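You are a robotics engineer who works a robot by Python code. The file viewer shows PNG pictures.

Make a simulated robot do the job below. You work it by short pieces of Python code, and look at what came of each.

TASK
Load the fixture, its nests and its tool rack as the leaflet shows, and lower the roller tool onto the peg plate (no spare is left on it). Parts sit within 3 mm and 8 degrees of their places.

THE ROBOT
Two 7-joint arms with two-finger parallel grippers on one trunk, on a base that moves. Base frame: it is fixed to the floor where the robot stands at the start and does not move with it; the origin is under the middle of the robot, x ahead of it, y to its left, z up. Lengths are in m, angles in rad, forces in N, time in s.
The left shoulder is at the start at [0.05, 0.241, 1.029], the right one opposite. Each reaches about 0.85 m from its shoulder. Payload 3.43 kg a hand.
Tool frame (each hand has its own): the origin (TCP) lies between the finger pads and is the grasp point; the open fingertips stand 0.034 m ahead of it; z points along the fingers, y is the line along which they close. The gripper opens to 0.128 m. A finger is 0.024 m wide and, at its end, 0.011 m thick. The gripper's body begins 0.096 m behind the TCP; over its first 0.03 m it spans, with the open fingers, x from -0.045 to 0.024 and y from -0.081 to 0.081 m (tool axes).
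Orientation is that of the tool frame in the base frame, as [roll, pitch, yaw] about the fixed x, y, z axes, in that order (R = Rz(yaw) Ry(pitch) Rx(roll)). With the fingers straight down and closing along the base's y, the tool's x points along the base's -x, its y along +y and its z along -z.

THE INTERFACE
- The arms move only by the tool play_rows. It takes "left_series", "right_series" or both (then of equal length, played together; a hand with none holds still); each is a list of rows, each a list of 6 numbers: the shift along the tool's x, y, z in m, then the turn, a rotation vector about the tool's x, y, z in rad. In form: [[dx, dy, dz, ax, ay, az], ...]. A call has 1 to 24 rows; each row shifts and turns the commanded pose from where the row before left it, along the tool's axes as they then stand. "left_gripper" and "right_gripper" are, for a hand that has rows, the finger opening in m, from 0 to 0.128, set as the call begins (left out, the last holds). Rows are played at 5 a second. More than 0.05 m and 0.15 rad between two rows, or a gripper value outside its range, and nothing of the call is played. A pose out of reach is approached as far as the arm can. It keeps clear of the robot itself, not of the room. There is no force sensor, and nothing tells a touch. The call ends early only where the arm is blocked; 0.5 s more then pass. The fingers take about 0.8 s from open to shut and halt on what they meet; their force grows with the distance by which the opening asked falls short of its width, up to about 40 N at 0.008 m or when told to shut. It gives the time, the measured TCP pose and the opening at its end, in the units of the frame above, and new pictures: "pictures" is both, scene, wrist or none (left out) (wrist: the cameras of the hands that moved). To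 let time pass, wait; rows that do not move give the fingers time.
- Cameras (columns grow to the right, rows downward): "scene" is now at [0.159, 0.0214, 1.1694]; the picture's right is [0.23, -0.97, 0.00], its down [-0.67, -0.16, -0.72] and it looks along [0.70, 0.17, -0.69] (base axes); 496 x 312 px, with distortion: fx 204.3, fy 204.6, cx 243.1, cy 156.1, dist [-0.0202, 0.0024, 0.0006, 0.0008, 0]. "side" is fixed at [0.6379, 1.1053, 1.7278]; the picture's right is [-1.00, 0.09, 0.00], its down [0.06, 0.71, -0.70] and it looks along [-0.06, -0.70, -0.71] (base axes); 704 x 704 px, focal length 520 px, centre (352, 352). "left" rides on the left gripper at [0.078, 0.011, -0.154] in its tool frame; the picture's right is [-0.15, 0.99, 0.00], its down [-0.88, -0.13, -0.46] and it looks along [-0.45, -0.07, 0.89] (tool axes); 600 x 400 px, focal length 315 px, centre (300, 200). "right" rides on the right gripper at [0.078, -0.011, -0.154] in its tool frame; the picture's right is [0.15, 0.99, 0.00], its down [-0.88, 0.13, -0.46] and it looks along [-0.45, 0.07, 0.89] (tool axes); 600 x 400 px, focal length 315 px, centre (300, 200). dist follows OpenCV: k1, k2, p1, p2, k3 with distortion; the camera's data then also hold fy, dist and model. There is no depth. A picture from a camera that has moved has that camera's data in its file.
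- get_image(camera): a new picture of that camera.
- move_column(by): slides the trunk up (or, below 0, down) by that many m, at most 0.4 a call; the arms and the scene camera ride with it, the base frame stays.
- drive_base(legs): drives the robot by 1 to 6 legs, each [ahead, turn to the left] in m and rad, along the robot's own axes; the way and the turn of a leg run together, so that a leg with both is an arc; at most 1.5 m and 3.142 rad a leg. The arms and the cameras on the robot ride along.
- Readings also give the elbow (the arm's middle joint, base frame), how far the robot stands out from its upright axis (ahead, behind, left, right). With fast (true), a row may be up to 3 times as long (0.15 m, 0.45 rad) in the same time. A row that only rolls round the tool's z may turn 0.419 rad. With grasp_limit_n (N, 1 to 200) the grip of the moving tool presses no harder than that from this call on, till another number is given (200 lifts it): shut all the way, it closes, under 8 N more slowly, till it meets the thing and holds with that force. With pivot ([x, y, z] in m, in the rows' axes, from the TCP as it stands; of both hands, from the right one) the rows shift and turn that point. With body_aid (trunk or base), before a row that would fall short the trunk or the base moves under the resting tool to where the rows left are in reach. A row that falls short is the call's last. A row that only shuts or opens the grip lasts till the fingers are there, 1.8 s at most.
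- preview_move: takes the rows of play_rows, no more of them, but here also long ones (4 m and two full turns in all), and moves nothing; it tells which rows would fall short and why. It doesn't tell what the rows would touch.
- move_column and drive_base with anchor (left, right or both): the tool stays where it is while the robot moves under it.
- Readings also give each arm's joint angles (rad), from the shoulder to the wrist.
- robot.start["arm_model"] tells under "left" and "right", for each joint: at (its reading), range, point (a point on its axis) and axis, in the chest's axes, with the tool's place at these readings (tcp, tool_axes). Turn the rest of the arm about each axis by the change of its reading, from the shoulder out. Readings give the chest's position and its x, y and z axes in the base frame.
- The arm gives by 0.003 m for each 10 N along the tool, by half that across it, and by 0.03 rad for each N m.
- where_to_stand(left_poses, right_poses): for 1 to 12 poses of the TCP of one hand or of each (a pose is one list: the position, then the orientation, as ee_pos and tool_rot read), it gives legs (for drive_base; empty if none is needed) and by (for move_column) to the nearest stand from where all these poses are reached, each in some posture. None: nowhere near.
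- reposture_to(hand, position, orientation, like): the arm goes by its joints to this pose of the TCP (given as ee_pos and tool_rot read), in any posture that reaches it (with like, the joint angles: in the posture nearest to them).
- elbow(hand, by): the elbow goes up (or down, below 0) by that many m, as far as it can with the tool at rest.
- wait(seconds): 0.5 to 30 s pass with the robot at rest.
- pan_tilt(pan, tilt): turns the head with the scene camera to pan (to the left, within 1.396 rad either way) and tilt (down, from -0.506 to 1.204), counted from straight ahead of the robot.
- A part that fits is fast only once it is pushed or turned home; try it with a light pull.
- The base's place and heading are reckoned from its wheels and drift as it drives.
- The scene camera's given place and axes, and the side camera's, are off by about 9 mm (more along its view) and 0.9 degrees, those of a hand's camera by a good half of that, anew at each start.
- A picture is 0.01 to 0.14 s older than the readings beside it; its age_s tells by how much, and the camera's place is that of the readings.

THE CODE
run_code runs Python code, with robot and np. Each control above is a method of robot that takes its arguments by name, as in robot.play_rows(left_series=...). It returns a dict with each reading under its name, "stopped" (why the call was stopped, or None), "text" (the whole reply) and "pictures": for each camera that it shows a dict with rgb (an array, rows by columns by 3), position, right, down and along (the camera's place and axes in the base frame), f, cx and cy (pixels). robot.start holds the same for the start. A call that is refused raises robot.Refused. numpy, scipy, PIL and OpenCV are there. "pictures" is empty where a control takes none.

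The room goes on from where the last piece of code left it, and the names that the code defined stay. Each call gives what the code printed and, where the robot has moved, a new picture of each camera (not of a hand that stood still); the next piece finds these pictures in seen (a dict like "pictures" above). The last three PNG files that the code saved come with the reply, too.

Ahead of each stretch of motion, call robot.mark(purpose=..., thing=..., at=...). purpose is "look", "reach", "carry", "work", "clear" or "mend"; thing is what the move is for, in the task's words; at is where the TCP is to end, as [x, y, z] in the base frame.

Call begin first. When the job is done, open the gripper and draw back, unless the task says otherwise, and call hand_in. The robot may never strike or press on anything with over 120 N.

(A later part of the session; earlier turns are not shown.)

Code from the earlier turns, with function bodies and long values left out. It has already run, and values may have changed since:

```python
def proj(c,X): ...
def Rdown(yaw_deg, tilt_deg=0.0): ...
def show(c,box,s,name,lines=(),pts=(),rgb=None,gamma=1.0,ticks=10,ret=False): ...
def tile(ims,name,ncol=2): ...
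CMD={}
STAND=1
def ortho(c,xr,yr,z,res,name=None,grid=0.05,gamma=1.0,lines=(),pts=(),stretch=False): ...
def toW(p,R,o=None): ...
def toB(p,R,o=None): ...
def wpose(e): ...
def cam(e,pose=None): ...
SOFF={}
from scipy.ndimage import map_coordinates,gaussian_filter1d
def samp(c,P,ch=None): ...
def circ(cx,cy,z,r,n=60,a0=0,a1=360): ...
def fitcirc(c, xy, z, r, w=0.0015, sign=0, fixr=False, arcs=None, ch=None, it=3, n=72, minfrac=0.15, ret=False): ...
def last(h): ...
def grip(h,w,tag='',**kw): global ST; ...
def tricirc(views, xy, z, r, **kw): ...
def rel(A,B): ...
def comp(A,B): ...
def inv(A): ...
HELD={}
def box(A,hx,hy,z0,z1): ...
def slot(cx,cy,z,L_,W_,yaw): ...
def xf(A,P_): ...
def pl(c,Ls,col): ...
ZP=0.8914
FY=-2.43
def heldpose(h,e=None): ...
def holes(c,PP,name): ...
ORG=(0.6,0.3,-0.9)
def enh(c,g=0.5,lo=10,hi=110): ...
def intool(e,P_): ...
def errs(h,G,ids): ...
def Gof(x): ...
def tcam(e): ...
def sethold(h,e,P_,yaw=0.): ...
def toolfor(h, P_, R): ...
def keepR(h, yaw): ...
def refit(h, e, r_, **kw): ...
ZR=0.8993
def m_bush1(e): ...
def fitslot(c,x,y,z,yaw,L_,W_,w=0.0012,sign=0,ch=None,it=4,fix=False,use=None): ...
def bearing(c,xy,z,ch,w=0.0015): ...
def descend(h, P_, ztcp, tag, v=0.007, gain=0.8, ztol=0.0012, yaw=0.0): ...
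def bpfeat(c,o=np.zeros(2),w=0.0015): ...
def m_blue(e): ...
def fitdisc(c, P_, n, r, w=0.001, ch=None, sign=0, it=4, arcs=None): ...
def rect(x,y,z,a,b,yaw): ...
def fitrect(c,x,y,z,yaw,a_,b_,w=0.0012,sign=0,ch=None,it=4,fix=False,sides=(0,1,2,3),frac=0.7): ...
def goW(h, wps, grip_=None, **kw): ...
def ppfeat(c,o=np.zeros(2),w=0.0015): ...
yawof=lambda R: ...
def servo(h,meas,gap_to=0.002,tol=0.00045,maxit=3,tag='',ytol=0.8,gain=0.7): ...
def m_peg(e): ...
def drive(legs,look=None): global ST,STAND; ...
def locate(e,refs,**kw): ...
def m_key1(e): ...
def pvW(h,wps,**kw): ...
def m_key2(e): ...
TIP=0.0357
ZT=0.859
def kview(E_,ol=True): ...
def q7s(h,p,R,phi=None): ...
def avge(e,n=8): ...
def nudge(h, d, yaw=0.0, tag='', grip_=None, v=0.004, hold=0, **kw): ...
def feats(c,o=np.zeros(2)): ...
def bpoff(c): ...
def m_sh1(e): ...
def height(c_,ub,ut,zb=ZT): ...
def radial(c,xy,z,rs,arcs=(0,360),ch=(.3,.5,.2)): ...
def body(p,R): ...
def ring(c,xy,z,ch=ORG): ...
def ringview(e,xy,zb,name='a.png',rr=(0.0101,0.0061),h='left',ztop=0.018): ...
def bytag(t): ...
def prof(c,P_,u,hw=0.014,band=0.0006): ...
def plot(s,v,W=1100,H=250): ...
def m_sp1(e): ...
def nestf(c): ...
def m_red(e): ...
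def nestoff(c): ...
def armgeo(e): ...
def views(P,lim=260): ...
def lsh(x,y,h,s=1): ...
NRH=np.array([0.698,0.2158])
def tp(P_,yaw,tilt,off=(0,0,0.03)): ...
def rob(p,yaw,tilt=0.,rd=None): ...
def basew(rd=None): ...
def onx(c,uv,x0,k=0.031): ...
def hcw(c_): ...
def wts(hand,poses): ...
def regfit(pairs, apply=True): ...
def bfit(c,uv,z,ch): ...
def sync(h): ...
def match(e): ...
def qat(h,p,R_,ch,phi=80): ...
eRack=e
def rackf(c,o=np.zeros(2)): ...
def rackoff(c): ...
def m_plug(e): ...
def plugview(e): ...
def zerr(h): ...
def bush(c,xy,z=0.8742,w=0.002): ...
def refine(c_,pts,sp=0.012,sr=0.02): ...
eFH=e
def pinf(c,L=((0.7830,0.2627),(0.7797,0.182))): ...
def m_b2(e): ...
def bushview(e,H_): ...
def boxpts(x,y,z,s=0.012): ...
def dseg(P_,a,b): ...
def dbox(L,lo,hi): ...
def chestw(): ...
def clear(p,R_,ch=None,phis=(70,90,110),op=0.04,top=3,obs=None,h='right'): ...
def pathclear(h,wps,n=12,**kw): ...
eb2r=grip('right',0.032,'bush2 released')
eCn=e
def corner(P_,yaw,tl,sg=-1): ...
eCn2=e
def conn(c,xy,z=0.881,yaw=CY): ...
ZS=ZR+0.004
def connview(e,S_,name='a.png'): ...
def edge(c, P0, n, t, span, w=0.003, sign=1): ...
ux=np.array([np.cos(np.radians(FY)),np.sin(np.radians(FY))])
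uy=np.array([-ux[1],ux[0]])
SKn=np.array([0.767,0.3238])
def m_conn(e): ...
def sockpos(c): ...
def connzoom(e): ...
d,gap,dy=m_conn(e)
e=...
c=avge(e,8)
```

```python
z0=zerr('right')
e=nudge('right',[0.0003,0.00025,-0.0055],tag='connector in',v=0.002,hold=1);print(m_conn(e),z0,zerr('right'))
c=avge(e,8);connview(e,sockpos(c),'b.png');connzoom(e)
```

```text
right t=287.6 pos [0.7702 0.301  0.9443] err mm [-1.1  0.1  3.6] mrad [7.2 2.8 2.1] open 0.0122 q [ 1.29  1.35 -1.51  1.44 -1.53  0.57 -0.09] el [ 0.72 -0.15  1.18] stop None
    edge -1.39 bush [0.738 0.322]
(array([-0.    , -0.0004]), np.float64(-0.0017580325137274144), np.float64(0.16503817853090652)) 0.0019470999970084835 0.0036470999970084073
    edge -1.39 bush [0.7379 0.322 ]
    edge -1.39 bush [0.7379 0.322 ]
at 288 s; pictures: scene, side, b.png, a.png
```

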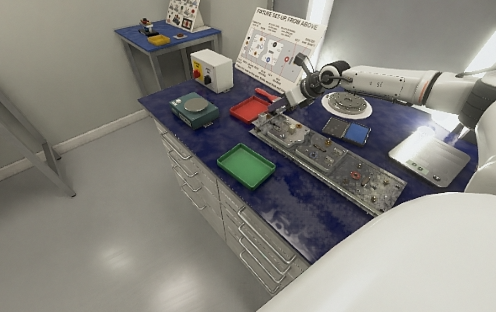

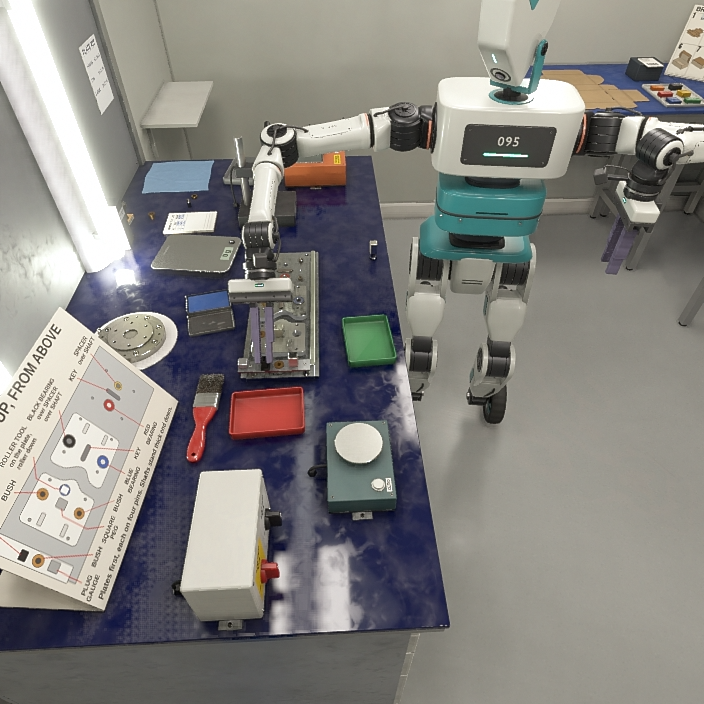

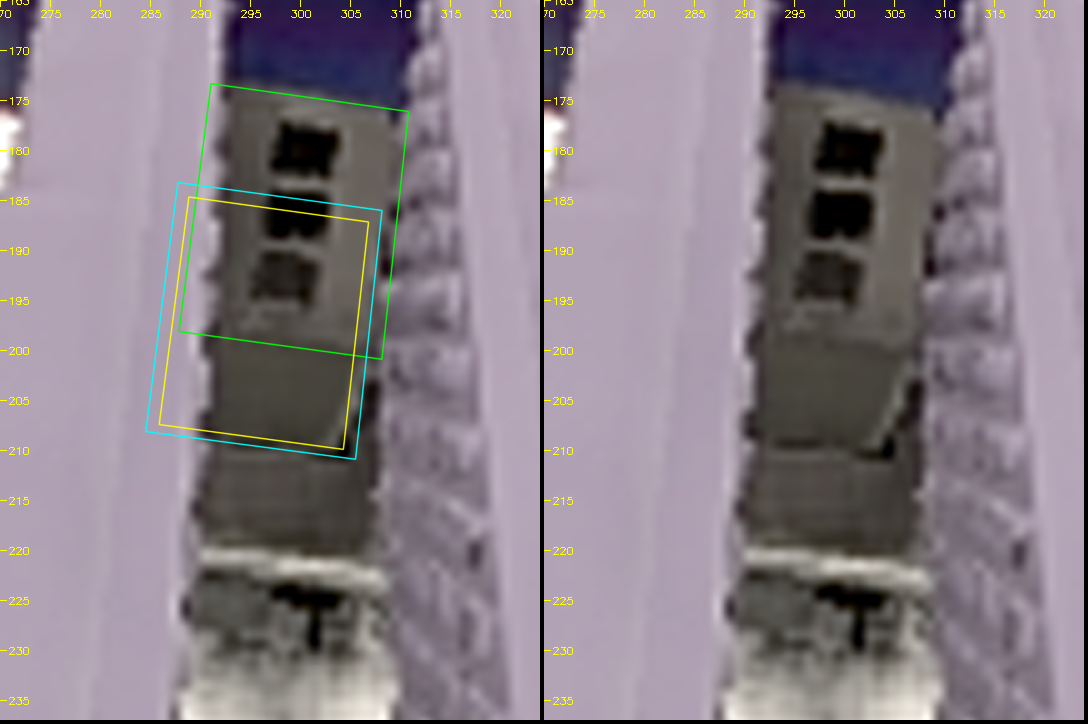

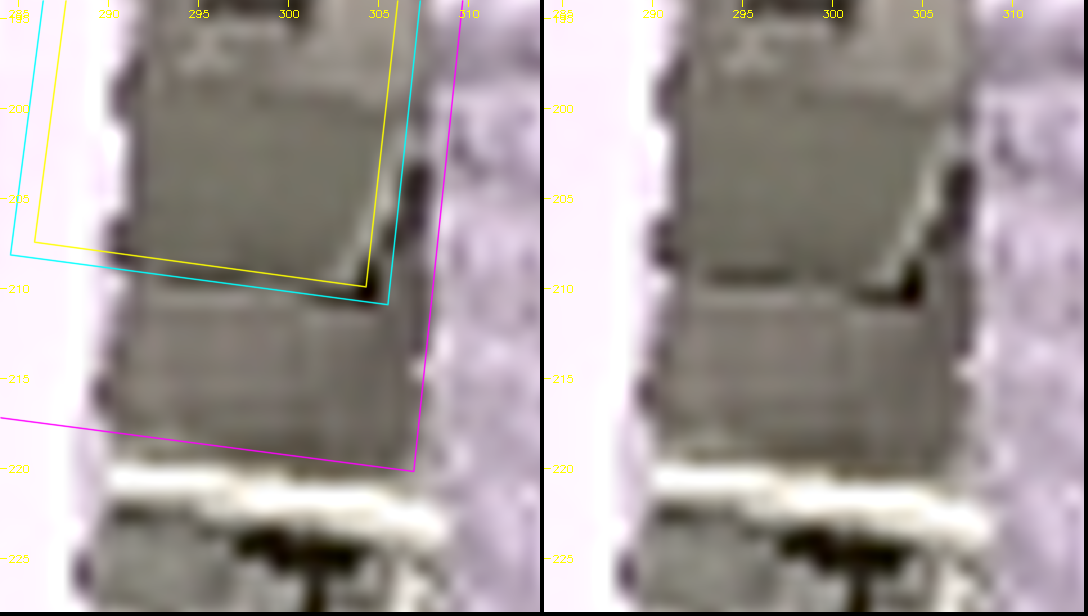

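```python
vs={'rack':cam(eRack),'plugin':cam(bytag('plug released')),'FH':cam(eFH),'b2rel':cam(eb2r)}
ims=[]
for n,c_ in vs.items():
    bb=fitcirc(c_,(0.7372,0.3215),ZR+0.0023,0.0048,w=0.002,sign=1);sw=fitcirc(c_,(0.7965,0.3175),ZR,0.0016,w=0.0015,sign=1)
    tn=(np.array([0.767,0.321])-c_['position'][:2])/(c_['position'][2]-ZR)
    print(n,'tan',tn.round(3),'bore',(bb[:3]*1000).round(2),'screw',(sw[:3]*1000).round(2))
    for nm,u_,P_ in (('y',uy,[0.767,0.321,ZR]),('x',ux,[0.767,0.321,ZR])):
        s,v=prof(c_,P_,u_,0.02,0.004);v=v**(1/2.2);ims.append(plot(s,np.minimum(v,0.9 if n in('FH','b2rel') else 0.45),W=700,H=200))
tile(ims,'a.png',2)
tile([ortho(enh(c_,0.9,20,255),(0.72,0.81),(0.295,0.345),ZR,0.00015,grid=0.005) for c_ in vs.values()],'b.png',4)
```

```text
rack tan [ 0.278 -0.318] bore [738.03 320.68   4.84] screw [795.11 316.85   3.1 ]
plugin tan [ 0.326 -0.392] bore [737.74 320.6    5.52] screw [795.51 316.87   2.36]
FH tan [-0.426  0.447] bore [736.65 320.86   4.67] screw [797.4  317.74   0.55]
b2rel tan [-0.499  0.535] bore [736.8  321.55   4.79] screw [796.58 317.49   0.37]
at 288 s; pictures: a.png, b.png
```

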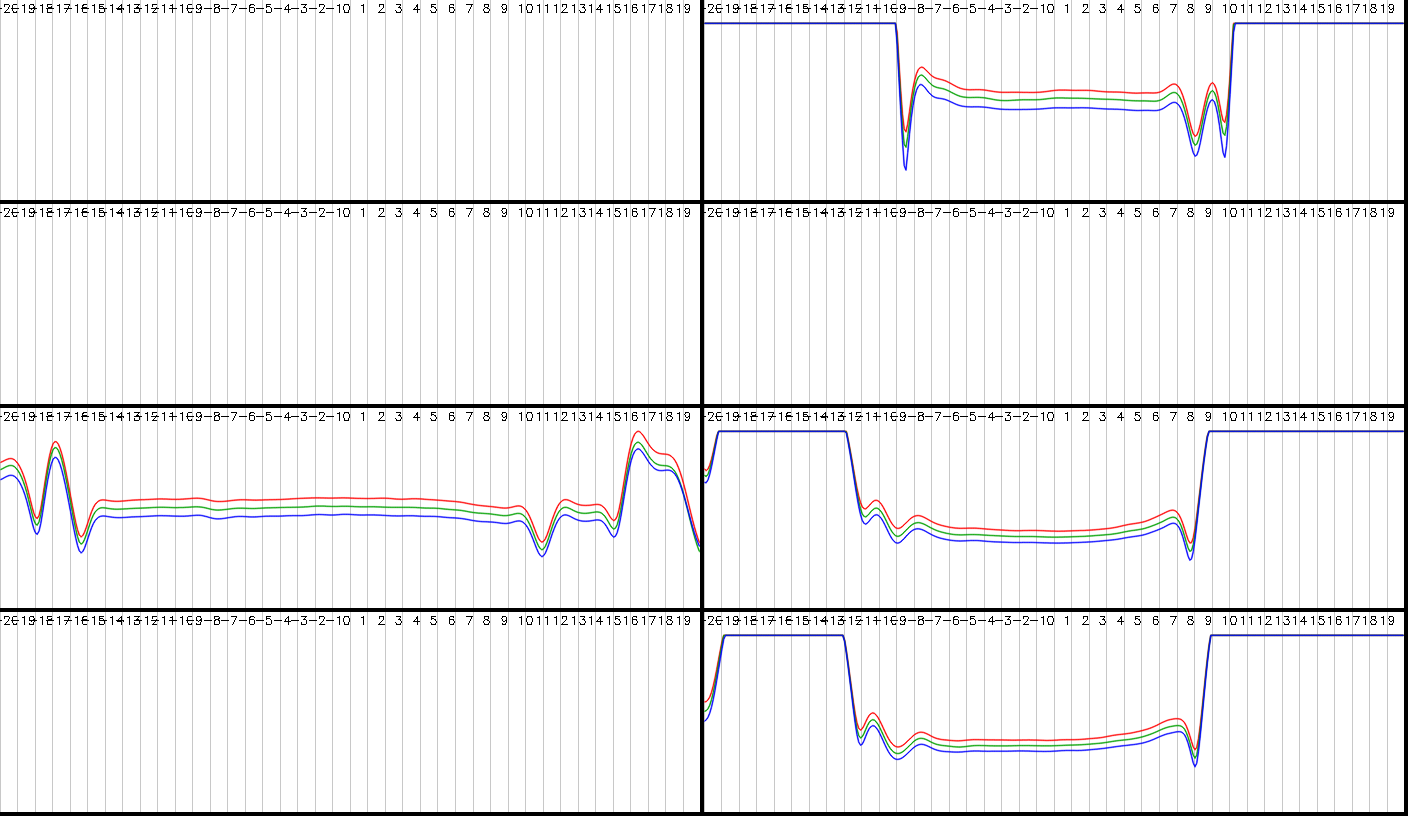

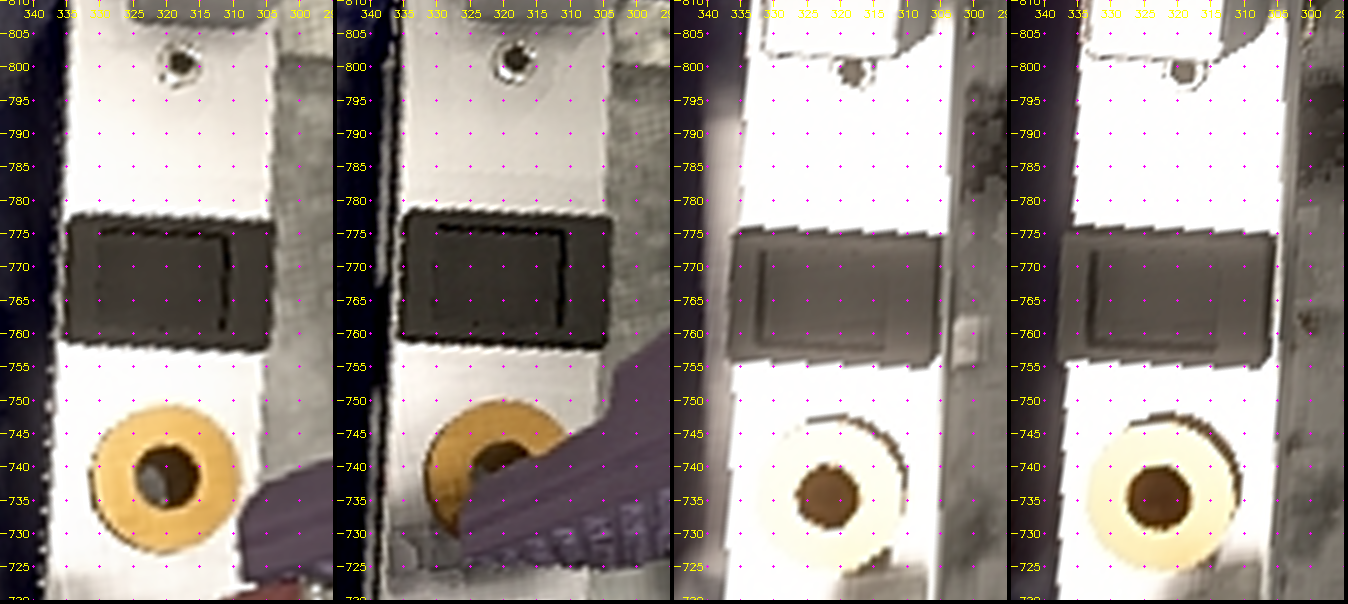

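```python
robot.mark(purpose='work',thing='connector',at=list(CMD['right'][0]-[0,0,0.001]))
e=nudge('right',[0,0,-0.003],tag='connector pressed',v=0.002,hold=1);print(m_conn(e),zerr('right'))
c=avge(e,6);connview(e,sockpos(c),'b.png')
```

```text
right t=288.7 pos [0.7702 0.3008 0.9442] err mm [-1.  -0.6  6.2] mrad [12.   2.6  1.8] open 0.0122 q [ 1.28  1.35 -1.51  1.44 -1.53  0.56 -0.1 ] el [ 0.72 -0.15  1.18] stop None
    edge -1.56 bush [0.7379 0.3218]
(array([-0.0001, -0.0005]), np.float64(-0.0020916268751134393), np.float64(0.17710109976285082)) 0.006547099997008421
    edge -1.56 bush [0.7379 0.3218]
at 289 s; pictures: scene, side, b.png
```

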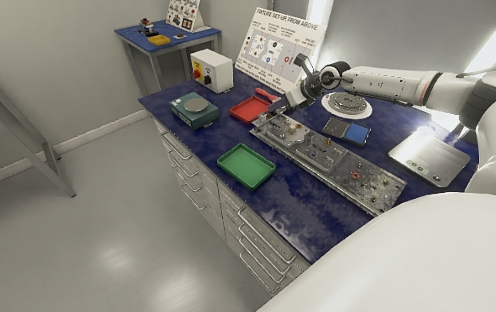

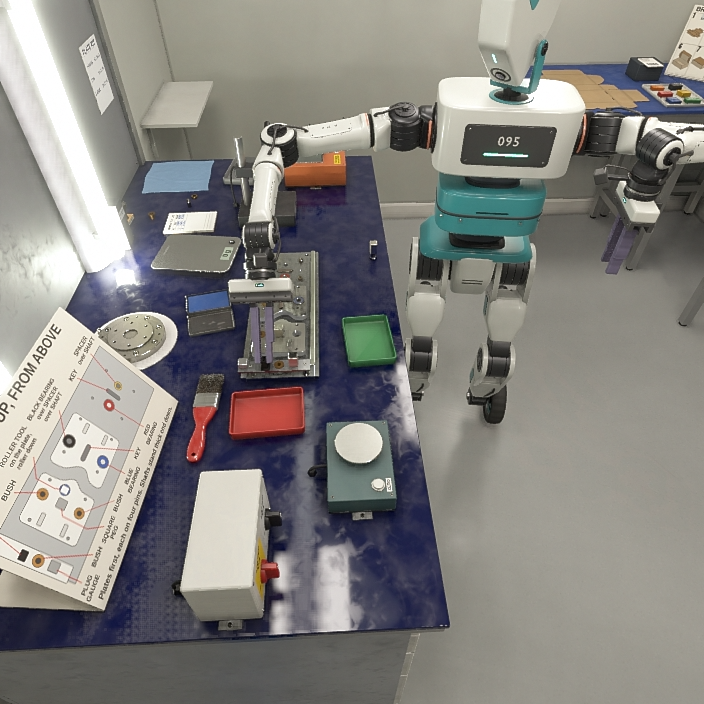

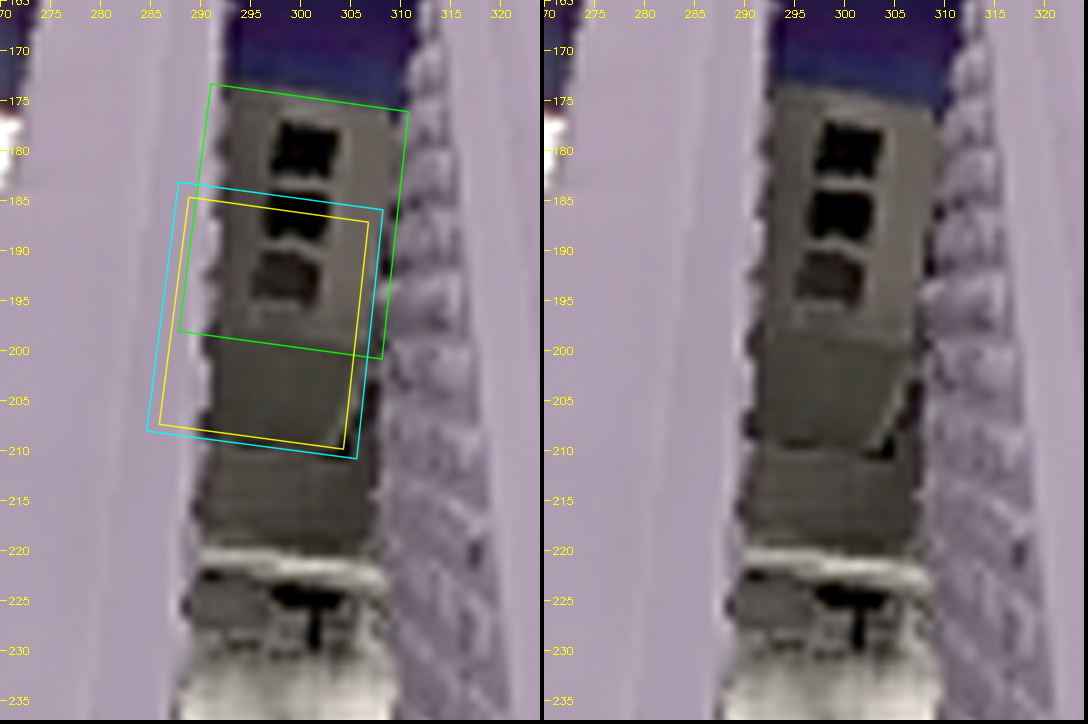

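```python
B3=np.array([1.1435,-0.3885,0.8742]);Y3=-33;T3=51
def b3pose(dz=0.):
    u=np.array([np.cos(np.radians(Y3)),np.sin(np.radians(Y3))]);return corner([*(B3[:2]+0.001*u),0.8668+dz],Y3,-T3)
pg,Rg=b3pose();print(clear(pg,Rg,op=0.036,top=5),clear(pg,Rg,op=0.036,top=5,phis=(45,55)))
pw,Rw=toW(*CMD['right'],SOFF[STAND])
wps=[(pw+[0,-0.01,0.075],Rw,0.035),(np.array([0.97,-0.05,1.02]),Rdown(10,-46),0.08),(pg+[-0.025,0.018,0.07],Rg,0.03),(pg+[-0.006,0.004,0.03],Rg)]
print(pvW('right',wps+[(pg,Rg)]));pathclear('right',wps,12,op=0.036)
```

```text
d=0.597 stamp/fing 13 ghead/fore 22 pad/fing 22 column/fore 32 garm/fore 42 d=0.597 stamp/fing 13 pad/fing 22 column/fore 37 scale/body 44 ghead/fore 49
every row is in reach
   [0.768 0.305 0.951] d=0.485 ghead/elbow 130 garm/elbow 162 lever/elbow 165
   [0.775 0.285 1.009] d=0.465 ghead/elbow 120 lever/elbow 150 garm/elbow 152
   [0.813 0.219 1.014] d=0.428 ghead/elbow 72 lever/elbow 101 garm/elbow 109
   [0.851 0.154 1.016] d=0.403 ghead/elbow 44 lever/elbow 68 garm/elbow 85
   [0.889 0.089 1.017] d=0.391 ghead/elbow 34 lever/elbow 52 garm/elbow 77
   [0.927 0.024 1.018] d=0.393 ghead/elbow 36 lever/elbow 49 garm/elbow 78
   [ 0.964 -0.045  1.017] d=0.407 ghead/elbow 42 lever/elbow 50 garm/elbow 83
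   [ 0.998 -0.115  1.009] d=0.426 ghead/elbow 49 lever/elbow 55 garm/elbow 90
   [ 1.028 -0.186  0.997] d=0.453 ghead/fore 52 lever/elbow 60 scale/fing 84
   [ 1.058 -0.257  0.986] d=0.489 ghead/fore 40 lever/fore 51 column/fore 60
   [ 1.089 -0.328  0.974] d=0.534 ghead/fore 31 column/fore 33 lever/fore 39
   [ 1.121 -0.374  0.929] d=0.584 stamp/fing 19 column/fore 23 ghead/fore 23
at 289 s; pictures: scene, side
```

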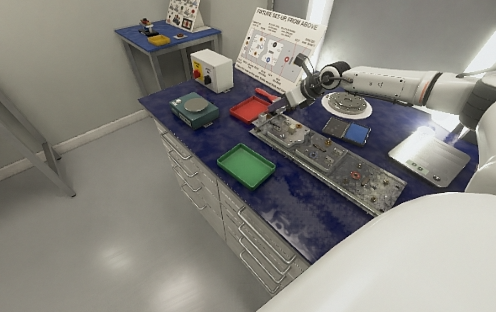

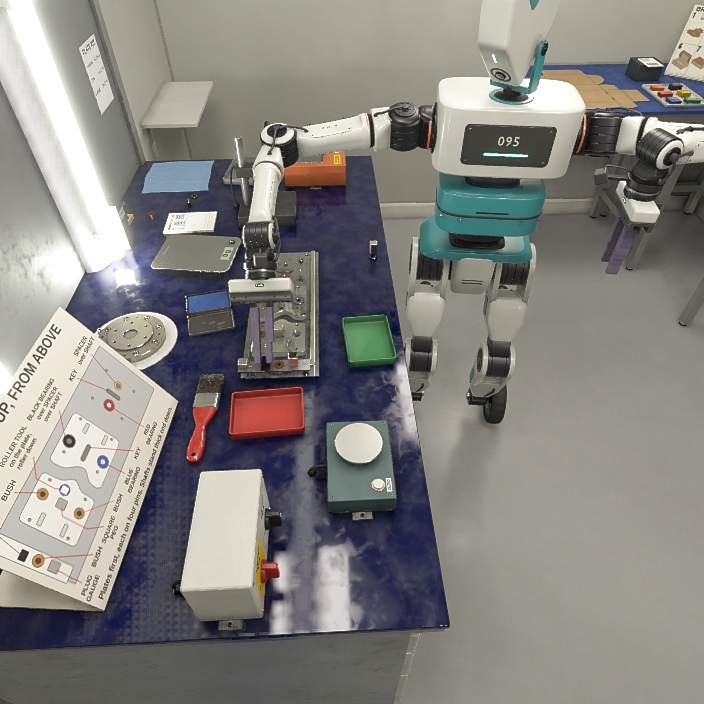

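```python
robot.mark(purpose='clear',thing='connector',at=list(CMD['right'][0]+[0,0,0.07]))
ecr=nudge('right',[0,0,0.0045],tag='connector released',grip_=0.026,v=0.004,hold=2);c=avge(ecr,6);connview(ecr,sockpos(c),'b.png')
robot.mark(purpose='reach',thing='third bush',at=list(toB(pg,Rg)[0]))
e=goW('right',wps,0.038,tag='over bush3',v=0.04,hold=1)
c=avge(e,6);A=wpose(e);print(armgeo(e),'low corner',A[0]+A[1]@[-0.012,0,TIP]);o,i_=bush(c,B3[:2]);print(o,i_)
print(tricirc([cam(eCn),cam(eCn2),c],B3[:2],0.8742,0.0112,w=0.001,ch=ORG,sign=-1,arcs=[(-130,20)],fixr=True))
u=proj(c,B3);show(enh(c,0.7,5,200),(u[0]-40,u[1]-30,u[0]+40,u[1]+35),12,'a.png',ticks=5,lines=[(proj(c,circ(*o[:2],0.8742,0.0112)),(0,255,0)),(proj(c,circ(*o[:2],ZT,0.0076)),(255,255,0))])
```

```text
right t=289.8 pos [0.7714 0.3027 0.9434] err mm [0.6 1.9 2.3] mrad [1.9 2.4 2.8] open 0.0265 q [ 1.29  1.34 -1.5   1.42 -1.53  0.58 -0.1 ] el [ 0.72 -0.15  1.18] stop None
    edge -1.53 bush [0.7379 0.3219]
right t=292.8 pos [ 0.9694 -0.0518  1.0176] err mm [1.5 0.1 0.3] mrad [6.4 8.1 3. ] open 0.0383 q [ 1.46  2.04 -1.56  1.81 -2.27  1.06  1.18] el [ 0.67 -0.35  1.21] stop None
right t=295.5 pos [ 1.126  -0.3778  0.924 ] err mm [ 2.3  2.  -3.8] mrad [4.  3.4 8.2] open 0.0383 q [ 1.74  1.87 -2.24  0.71 -2.13  0.71  1.32] el [ 0.69 -0.31  1.18] stop None
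right d=0.586 az= -89 dz=-0.127 tilt=51  left -0.074 up 0.041 ang 119 low corner [ 1.1404 -0.3829  0.8928]
[ 1.1441 -0.3877  0.0112  0.0001] [ 1.1447 -0.3885  0.0054  0.0001]
(array([ 1.1434, -0.3875,  0.8748,  0.0112]), [array([-0.3, -0.3]), array([ 0.3, -0.2]), array([0.2, 0.4])])
at 295 s; pictures: scene, right, side, b.png, a.png
```

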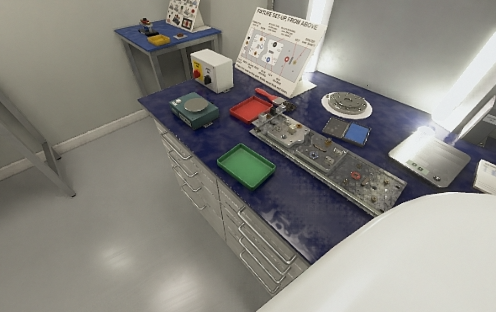

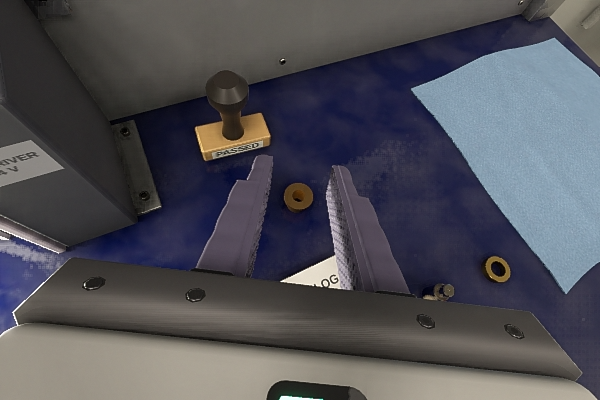

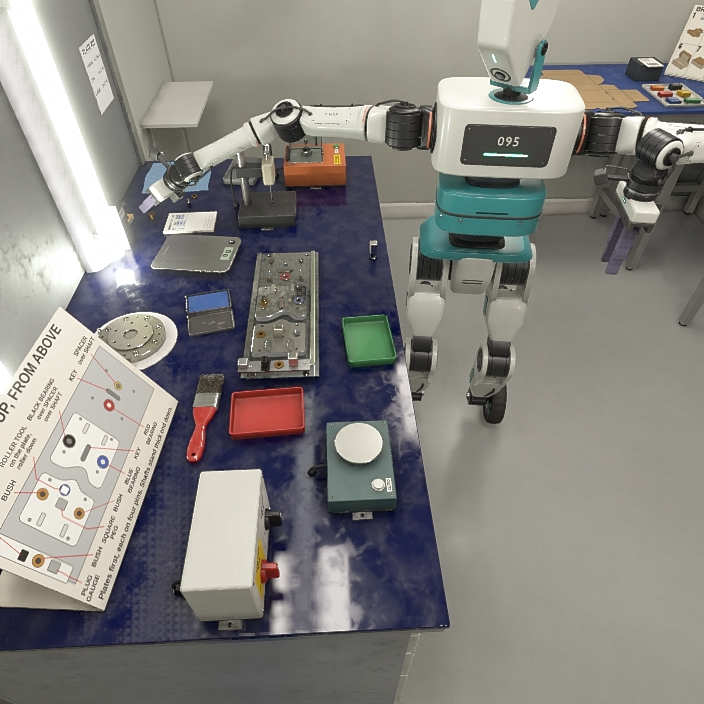

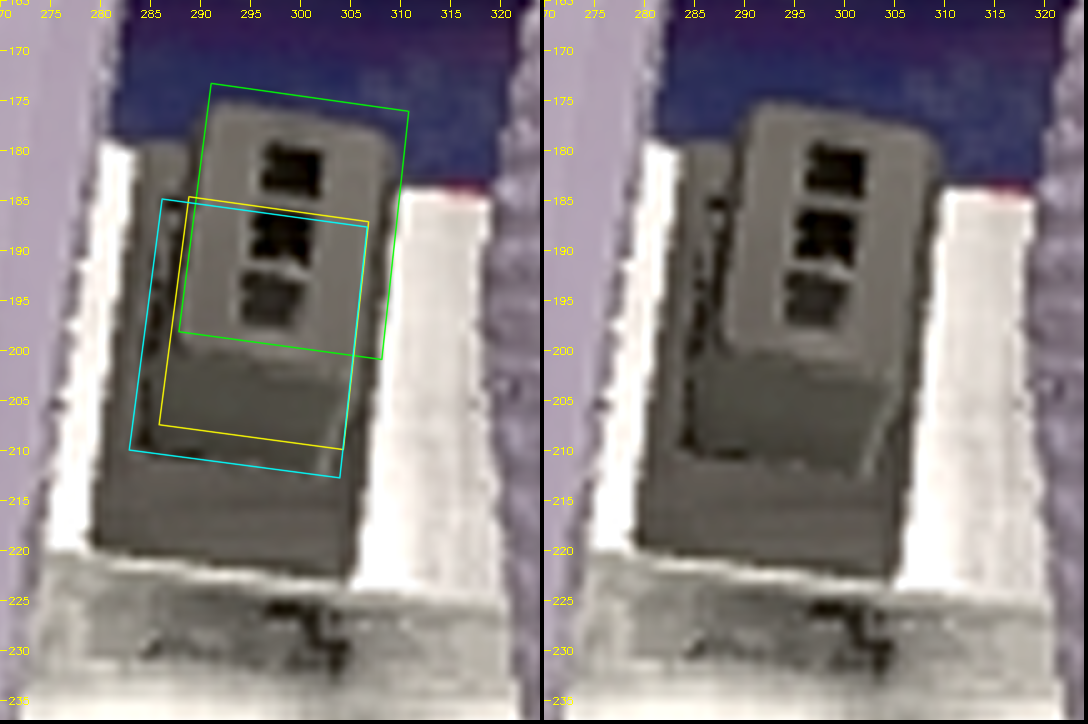

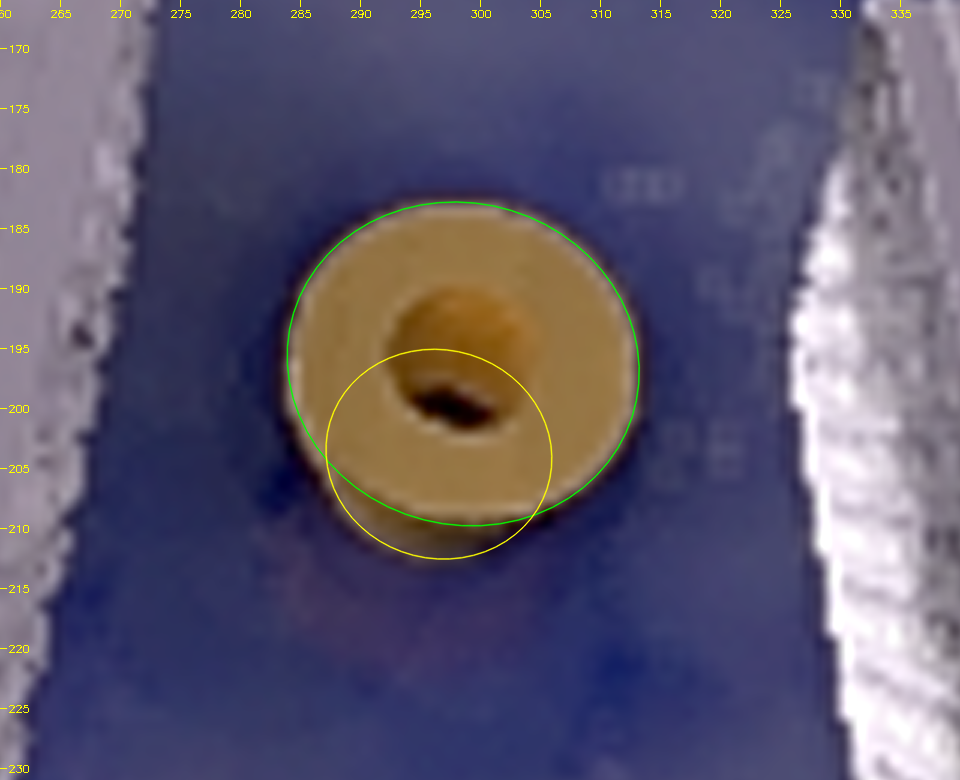

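```python
B3=np.r_[o[:2],0.8742];u3=np.array([np.cos(np.radians(Y3)),np.sin(np.radians(Y3))])
lc=A[0]+A[1]@[-0.012,0,TIP];d=np.r_[B3[:2]+0.001*u3,0.8668]-lc;print(d)
pw,Rw=toW(*CMD['right'],SOFF[STAND]);print(pvW('right',[(pw+d,Rw)]))
e=goW('right',[(pw+d*[1,1,0.35],Rw,0.005),(pw+d,Rw)],tag='at bush3',v=0.009,hold=1)
c=avge(e,4);A=wpose(e);o,i_=bush(c,B3[:2]);lc=A[0]+A[1]@[-0.012,0,TIP];print(armgeo(e),lc,o,'along',(lc[:2]-o[:2])@u3,intool(e,np.r_[o[:2],0.8742]))
```

```text
[ 0.0045 -0.0053 -0.026 ]
every row is in reach
right t=297.1 pos [ 1.1299 -0.3818  0.9002] err mm [ 2.2  2.9 -2.2] mrad [2.  5.1 8.5] open 0.0383 q [ 2.04  1.83 -2.58  0.56 -2.06  0.64  1.27] el [ 0.69 -0.29  1.15] stop None
right d=0.596 az= -89 dz=-0.150 tilt=51  left -0.055 up 0.031 ang 120 [ 1.1447 -0.3875  0.8684] [ 1.1433 -0.3885  0.0112  0.0001] along 0.0006358345234991273 [-0.0079  0.0016  0.0315]
at 297 s; pictures: scene, right, side
```

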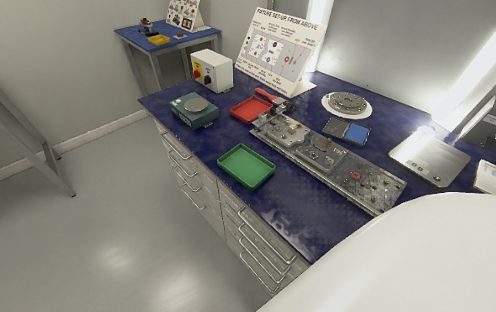

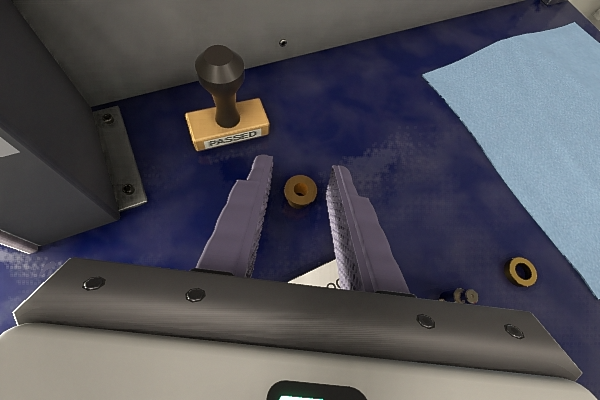

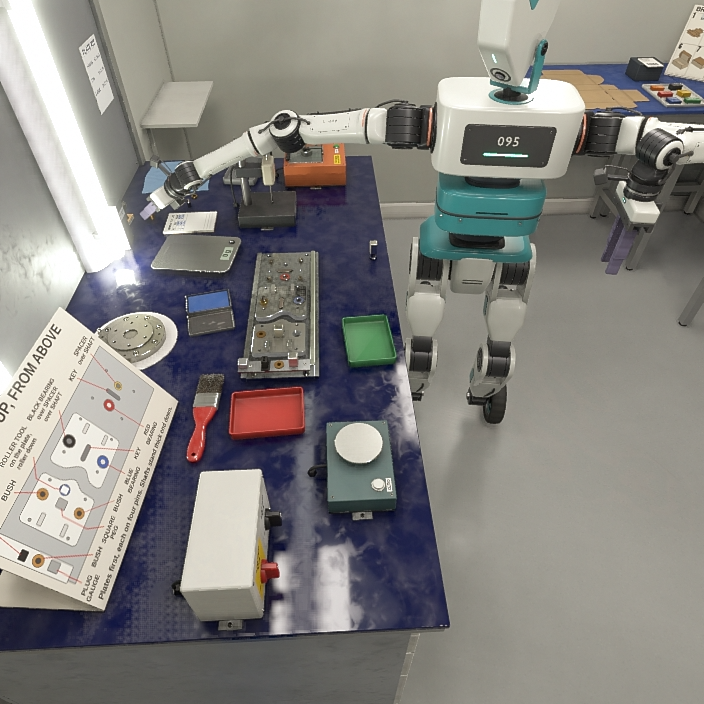

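```python
d=A[1][:,1]*0.0012+[0,0,-0.0021]
e=nudge('right',d,tag='at bush3',hold=1)
c=cam(e);A=wpose(e);o,i_=bush(c,B3[:2]);t=intool(e,np.r_[o[:2],0.8742]);print(A[0]+A[1]@[-0.012,0,TIP],t)
if t[0]>-0.0072 and t[2]<0.031 and abs(t[1])<0.0016:
    e3=e;e=grip('right',0.0,'bush3 gripped');c=avge(e,8);A=wpose(e)
    i_=fitcirc(c,o[:2],0.8742,0.0047,w=0.002,ch=ORG,sign=1);o=fitcirc(c,o[:2],0.8742,0.0112,w=0.0015,ch=ORG,sign=-1,arcs=[(-80,15)],fixr=True);print(A[0]+A[1]@[-0.012,0,TIP],intool(e,np.r_[o[:2],0.8742]),intool(e,np.r_[i_[:2],0.8742]))
u=proj(c,B3);show(enh(c,0.7,5,200),(u[0]-40,u[1]-30,u[0]+40,u[1]+35),12,'a.png',ticks=5,lines=[(proj(c,circ(*o[:2],0.8742,0.0112)),(0,255,0)),(proj(c,circ(*o[:2],ZT,0.0076)),(255,255,0))])
```

```text
right t=297.8 pos [ 1.1305 -0.3828  0.8994] err mm [ 3.1  3.8 -1.1] mrad [3.5 4.4 8.6] open 0.0383 q [ 2.06  1.83 -2.57  0.56 -2.09  0.64  1.27] el [ 0.69 -0.29  1.15] stop None
[ 1.1446 -0.3874  0.867 ] [-0.0066  0.0008  0.031 ]
at 298 s; pictures: scene, side, a.png
```

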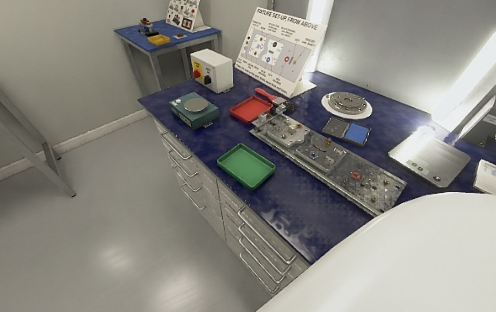

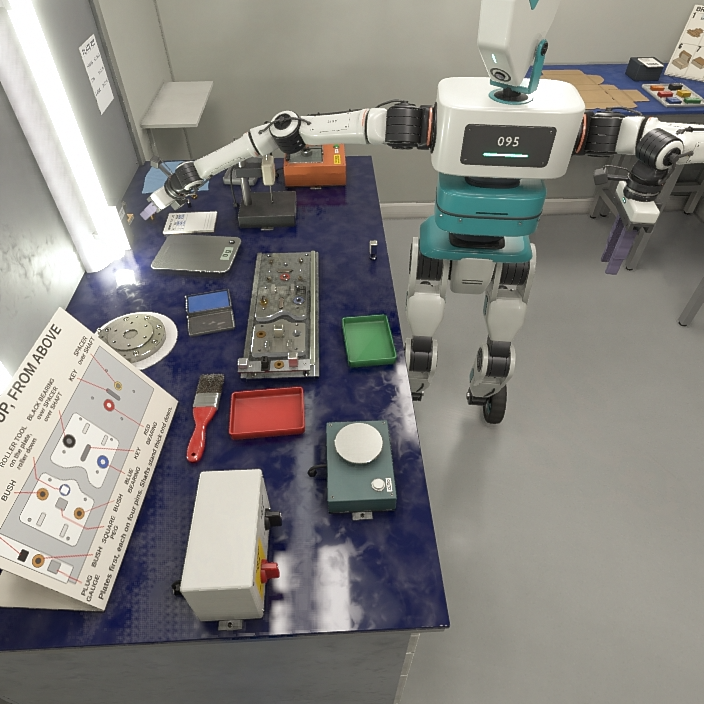

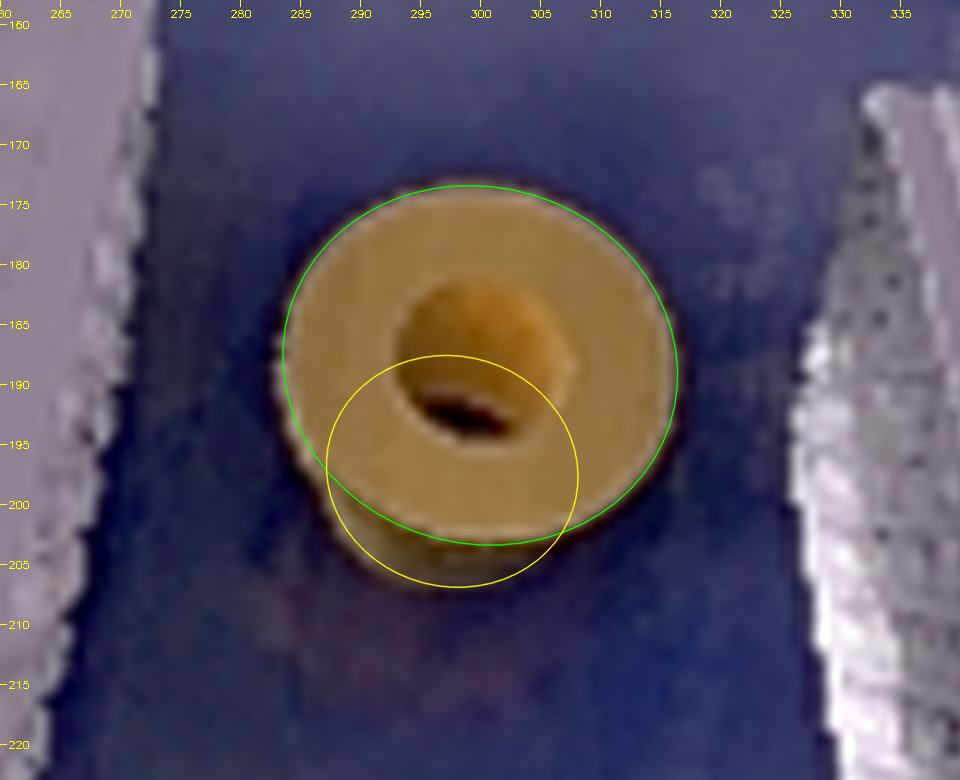

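```python
e3=e;e=grip('right',0.0,'bush3 gripped');c=avge(e,8);A=wpose(e)
i_=fitcirc(c,o[:2],0.8742,0.0047,w=0.002,ch=ORG,sign=1);o=fitcirc(c,o[:2],0.8742,0.0112,w=0.0015,ch=ORG,sign=-1,arcs=[(-80,15)],fixr=True);print(A[0]+A[1]@[-0.012,0,TIP],intool(e,np.r_[o[:2],0.8742]),intool(e,np.r_[i_[:2],0.8742]))
u=proj(c,B3);show(enh(c,0.7,5,200),(u[0]-40,u[1]-30,u[0]+40,u[1]+35),12,'a.png',ticks=5,lines=[(proj(c,circ(*o[:2],0.8742,0.0112)),(0,255,0)),(proj(c,circ(*o[:2],ZT,0.0076)),(255,255,0))])
```

```text
right t=299.2 pos [ 1.1304 -0.3826  0.8996] err mm [ 2.8  3.8 -1.1] mrad [1.8 4.8 8.1] open 0.021 q [ 2.06  1.83 -2.58  0.56 -2.09  0.64  1.27] el [ 0.7  -0.29  1.15] stop None
[ 1.1444 -0.3873  0.8672] [-0.0067  0.      0.0311] [-0.0075 -0.0002  0.0301]
at 299 s; pictures: scene, right, side, a.png
```

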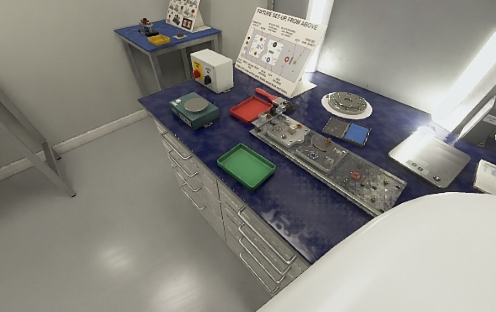

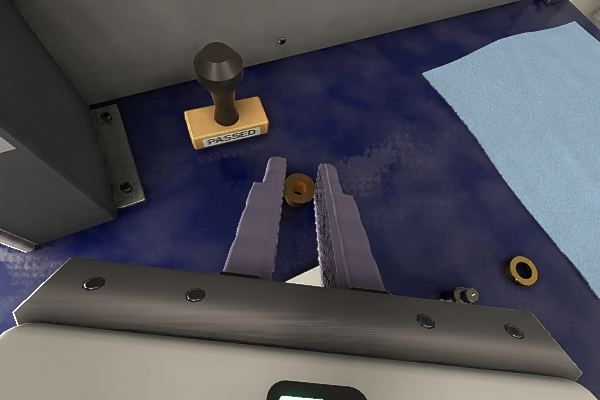

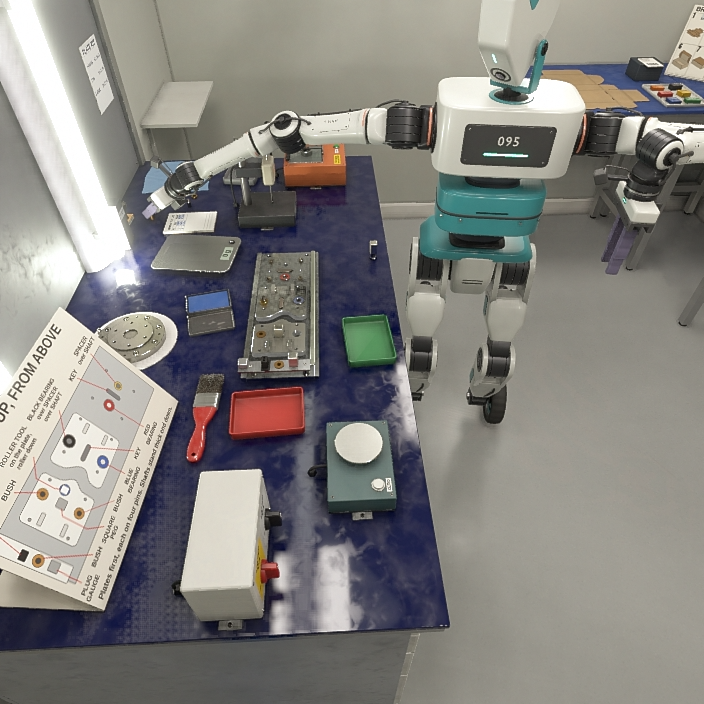

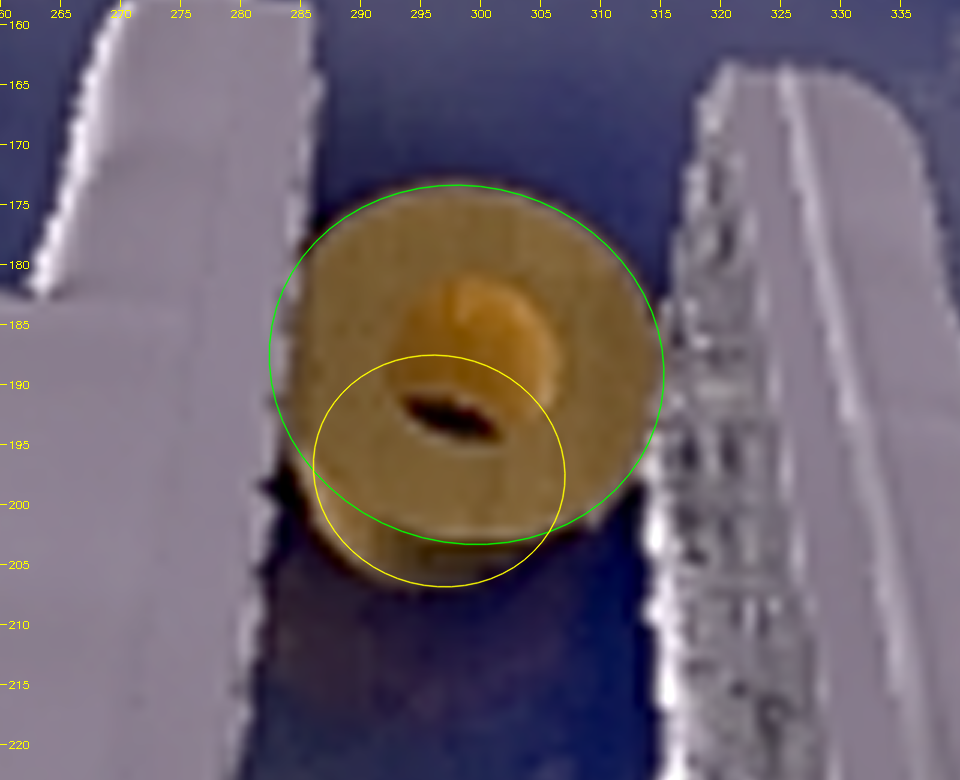

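```python
HELD['right']=(np.array([-0.0067,0.0,0.0311]),A[1].T)
Rk=keepR('right',10)
print(qat('right',*toolfor('right',np.r_[NRH,ZP+0.008],Rk),chestw()))
pw,Rw=toW(*CMD['right'],SOFF[STAND])
wps=[(pw+[-0.005,0.003,0.035],Rw,0.015),(pw+[-0.028,0.02,0.08],Rw,0.03),(np.array([0.95,-0.07,1.02]),keepR('right',-8),0.08),(toolfor('right',np.r_[NRH+[0.01,-0.02],0.975],Rk)[0],Rk,0.025),(toolfor('right',np.r_[NRH,ZP+0.0152+0.03],Rk)[0],Rk)]
t_=pvW('right',wps+[(toolfor('right',np.r_[NRH,ZP+0.008],Rk)[0],Rk)]);print(t_);pathclear('right',wps,10,op=0.022)
robot.mark(purpose='carry',thing='third bush',at=list(toB(*toolfor('right',np.r_[NRH,ZP+0.008],Rk))[0]))
e=goW('right',wps,tag='bush3 over hole',v=0.04,hold=1)
c=avge(e,6);PP=heldpose('right',e);refit('right',e,0.0112,w=0.001,ch=ORG,sign=-1,arcs=[(-35,55)],fixr=True)
bushview(e,NRH)
ortho(enh(c,0.9,20,230),(0.66,0.80),(0.16,0.28),ZP,0.00014,'b.png',grid=0.01,lines=[(circ(*NRH,ZP,0.0108),(0,255,0))])
```

```text
(80, (0, 1), [1.46, 0.97, -1.84, 1.87, -2.47, 1.78, 2.21], [0.68, -0.037, 1.173], 0.23)
every row is in reach
   [ 1.123 -0.379  0.913] d=0.590 ghead/fore 19 stamp/fing 22 column/fore 24
   [ 1.101 -0.362  0.971] d=0.554 column/fore 21 ghead/fore 32 lever/fore 37
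   [ 1.065 -0.296  0.989] d=0.502 ghead/fore 38 lever/fore 47 column/fore 51
   [ 1.012 -0.192  1.003] d=0.439 ghead/elbow 51 lever/elbow 57 garm/elbow 91
   [ 0.977 -0.123  1.013] d=0.407 ghead/elbow 41 lever/elbow 50 garm/elbow 82
   [ 0.908 -0.028  1.017] d=0.364 ghead/elbow 30 lever/elbow 51 garm/elbow 73
   [0.853 0.027 1.013] d=0.342 ghead/elbow 41 lever/elbow 71 garm/elbow 82
   [0.77  0.11  1.006] d=0.335 ghead/elbow 107 garm/elbow 140 lever/elbow 142
   [0.715 0.166 1.002] d=0.348 ghead/elbow 170 gbase/elbow 200 garm/elbow 201
   [0.678 0.212 0.961] d=0.383 scale/elbow 214 ghead/elbow 217 gbase/elbow 225
right t=304.3 pos [0.6809 0.2087 0.9599] err mm [-0.3  1.8 -1.3] mrad [3.2 8.3 4.9] open 0.021 q [ 1.42  1.01 -1.68  1.92 -2.47  1.86  2.1 ] el [ 0.69 -0.05  1.17] stop None
held at [0.697  0.2173 0.9348] [ 0.45  0.2  42.77]
held refit r=11.20 shift in tool mm [-0.21  0.25 -0.26]
held at [0.697  0.2173 0.9348] [ 0.45  0.2  42.77]
at 304 s; pictures: scene, right, side, a.png, b.png
```

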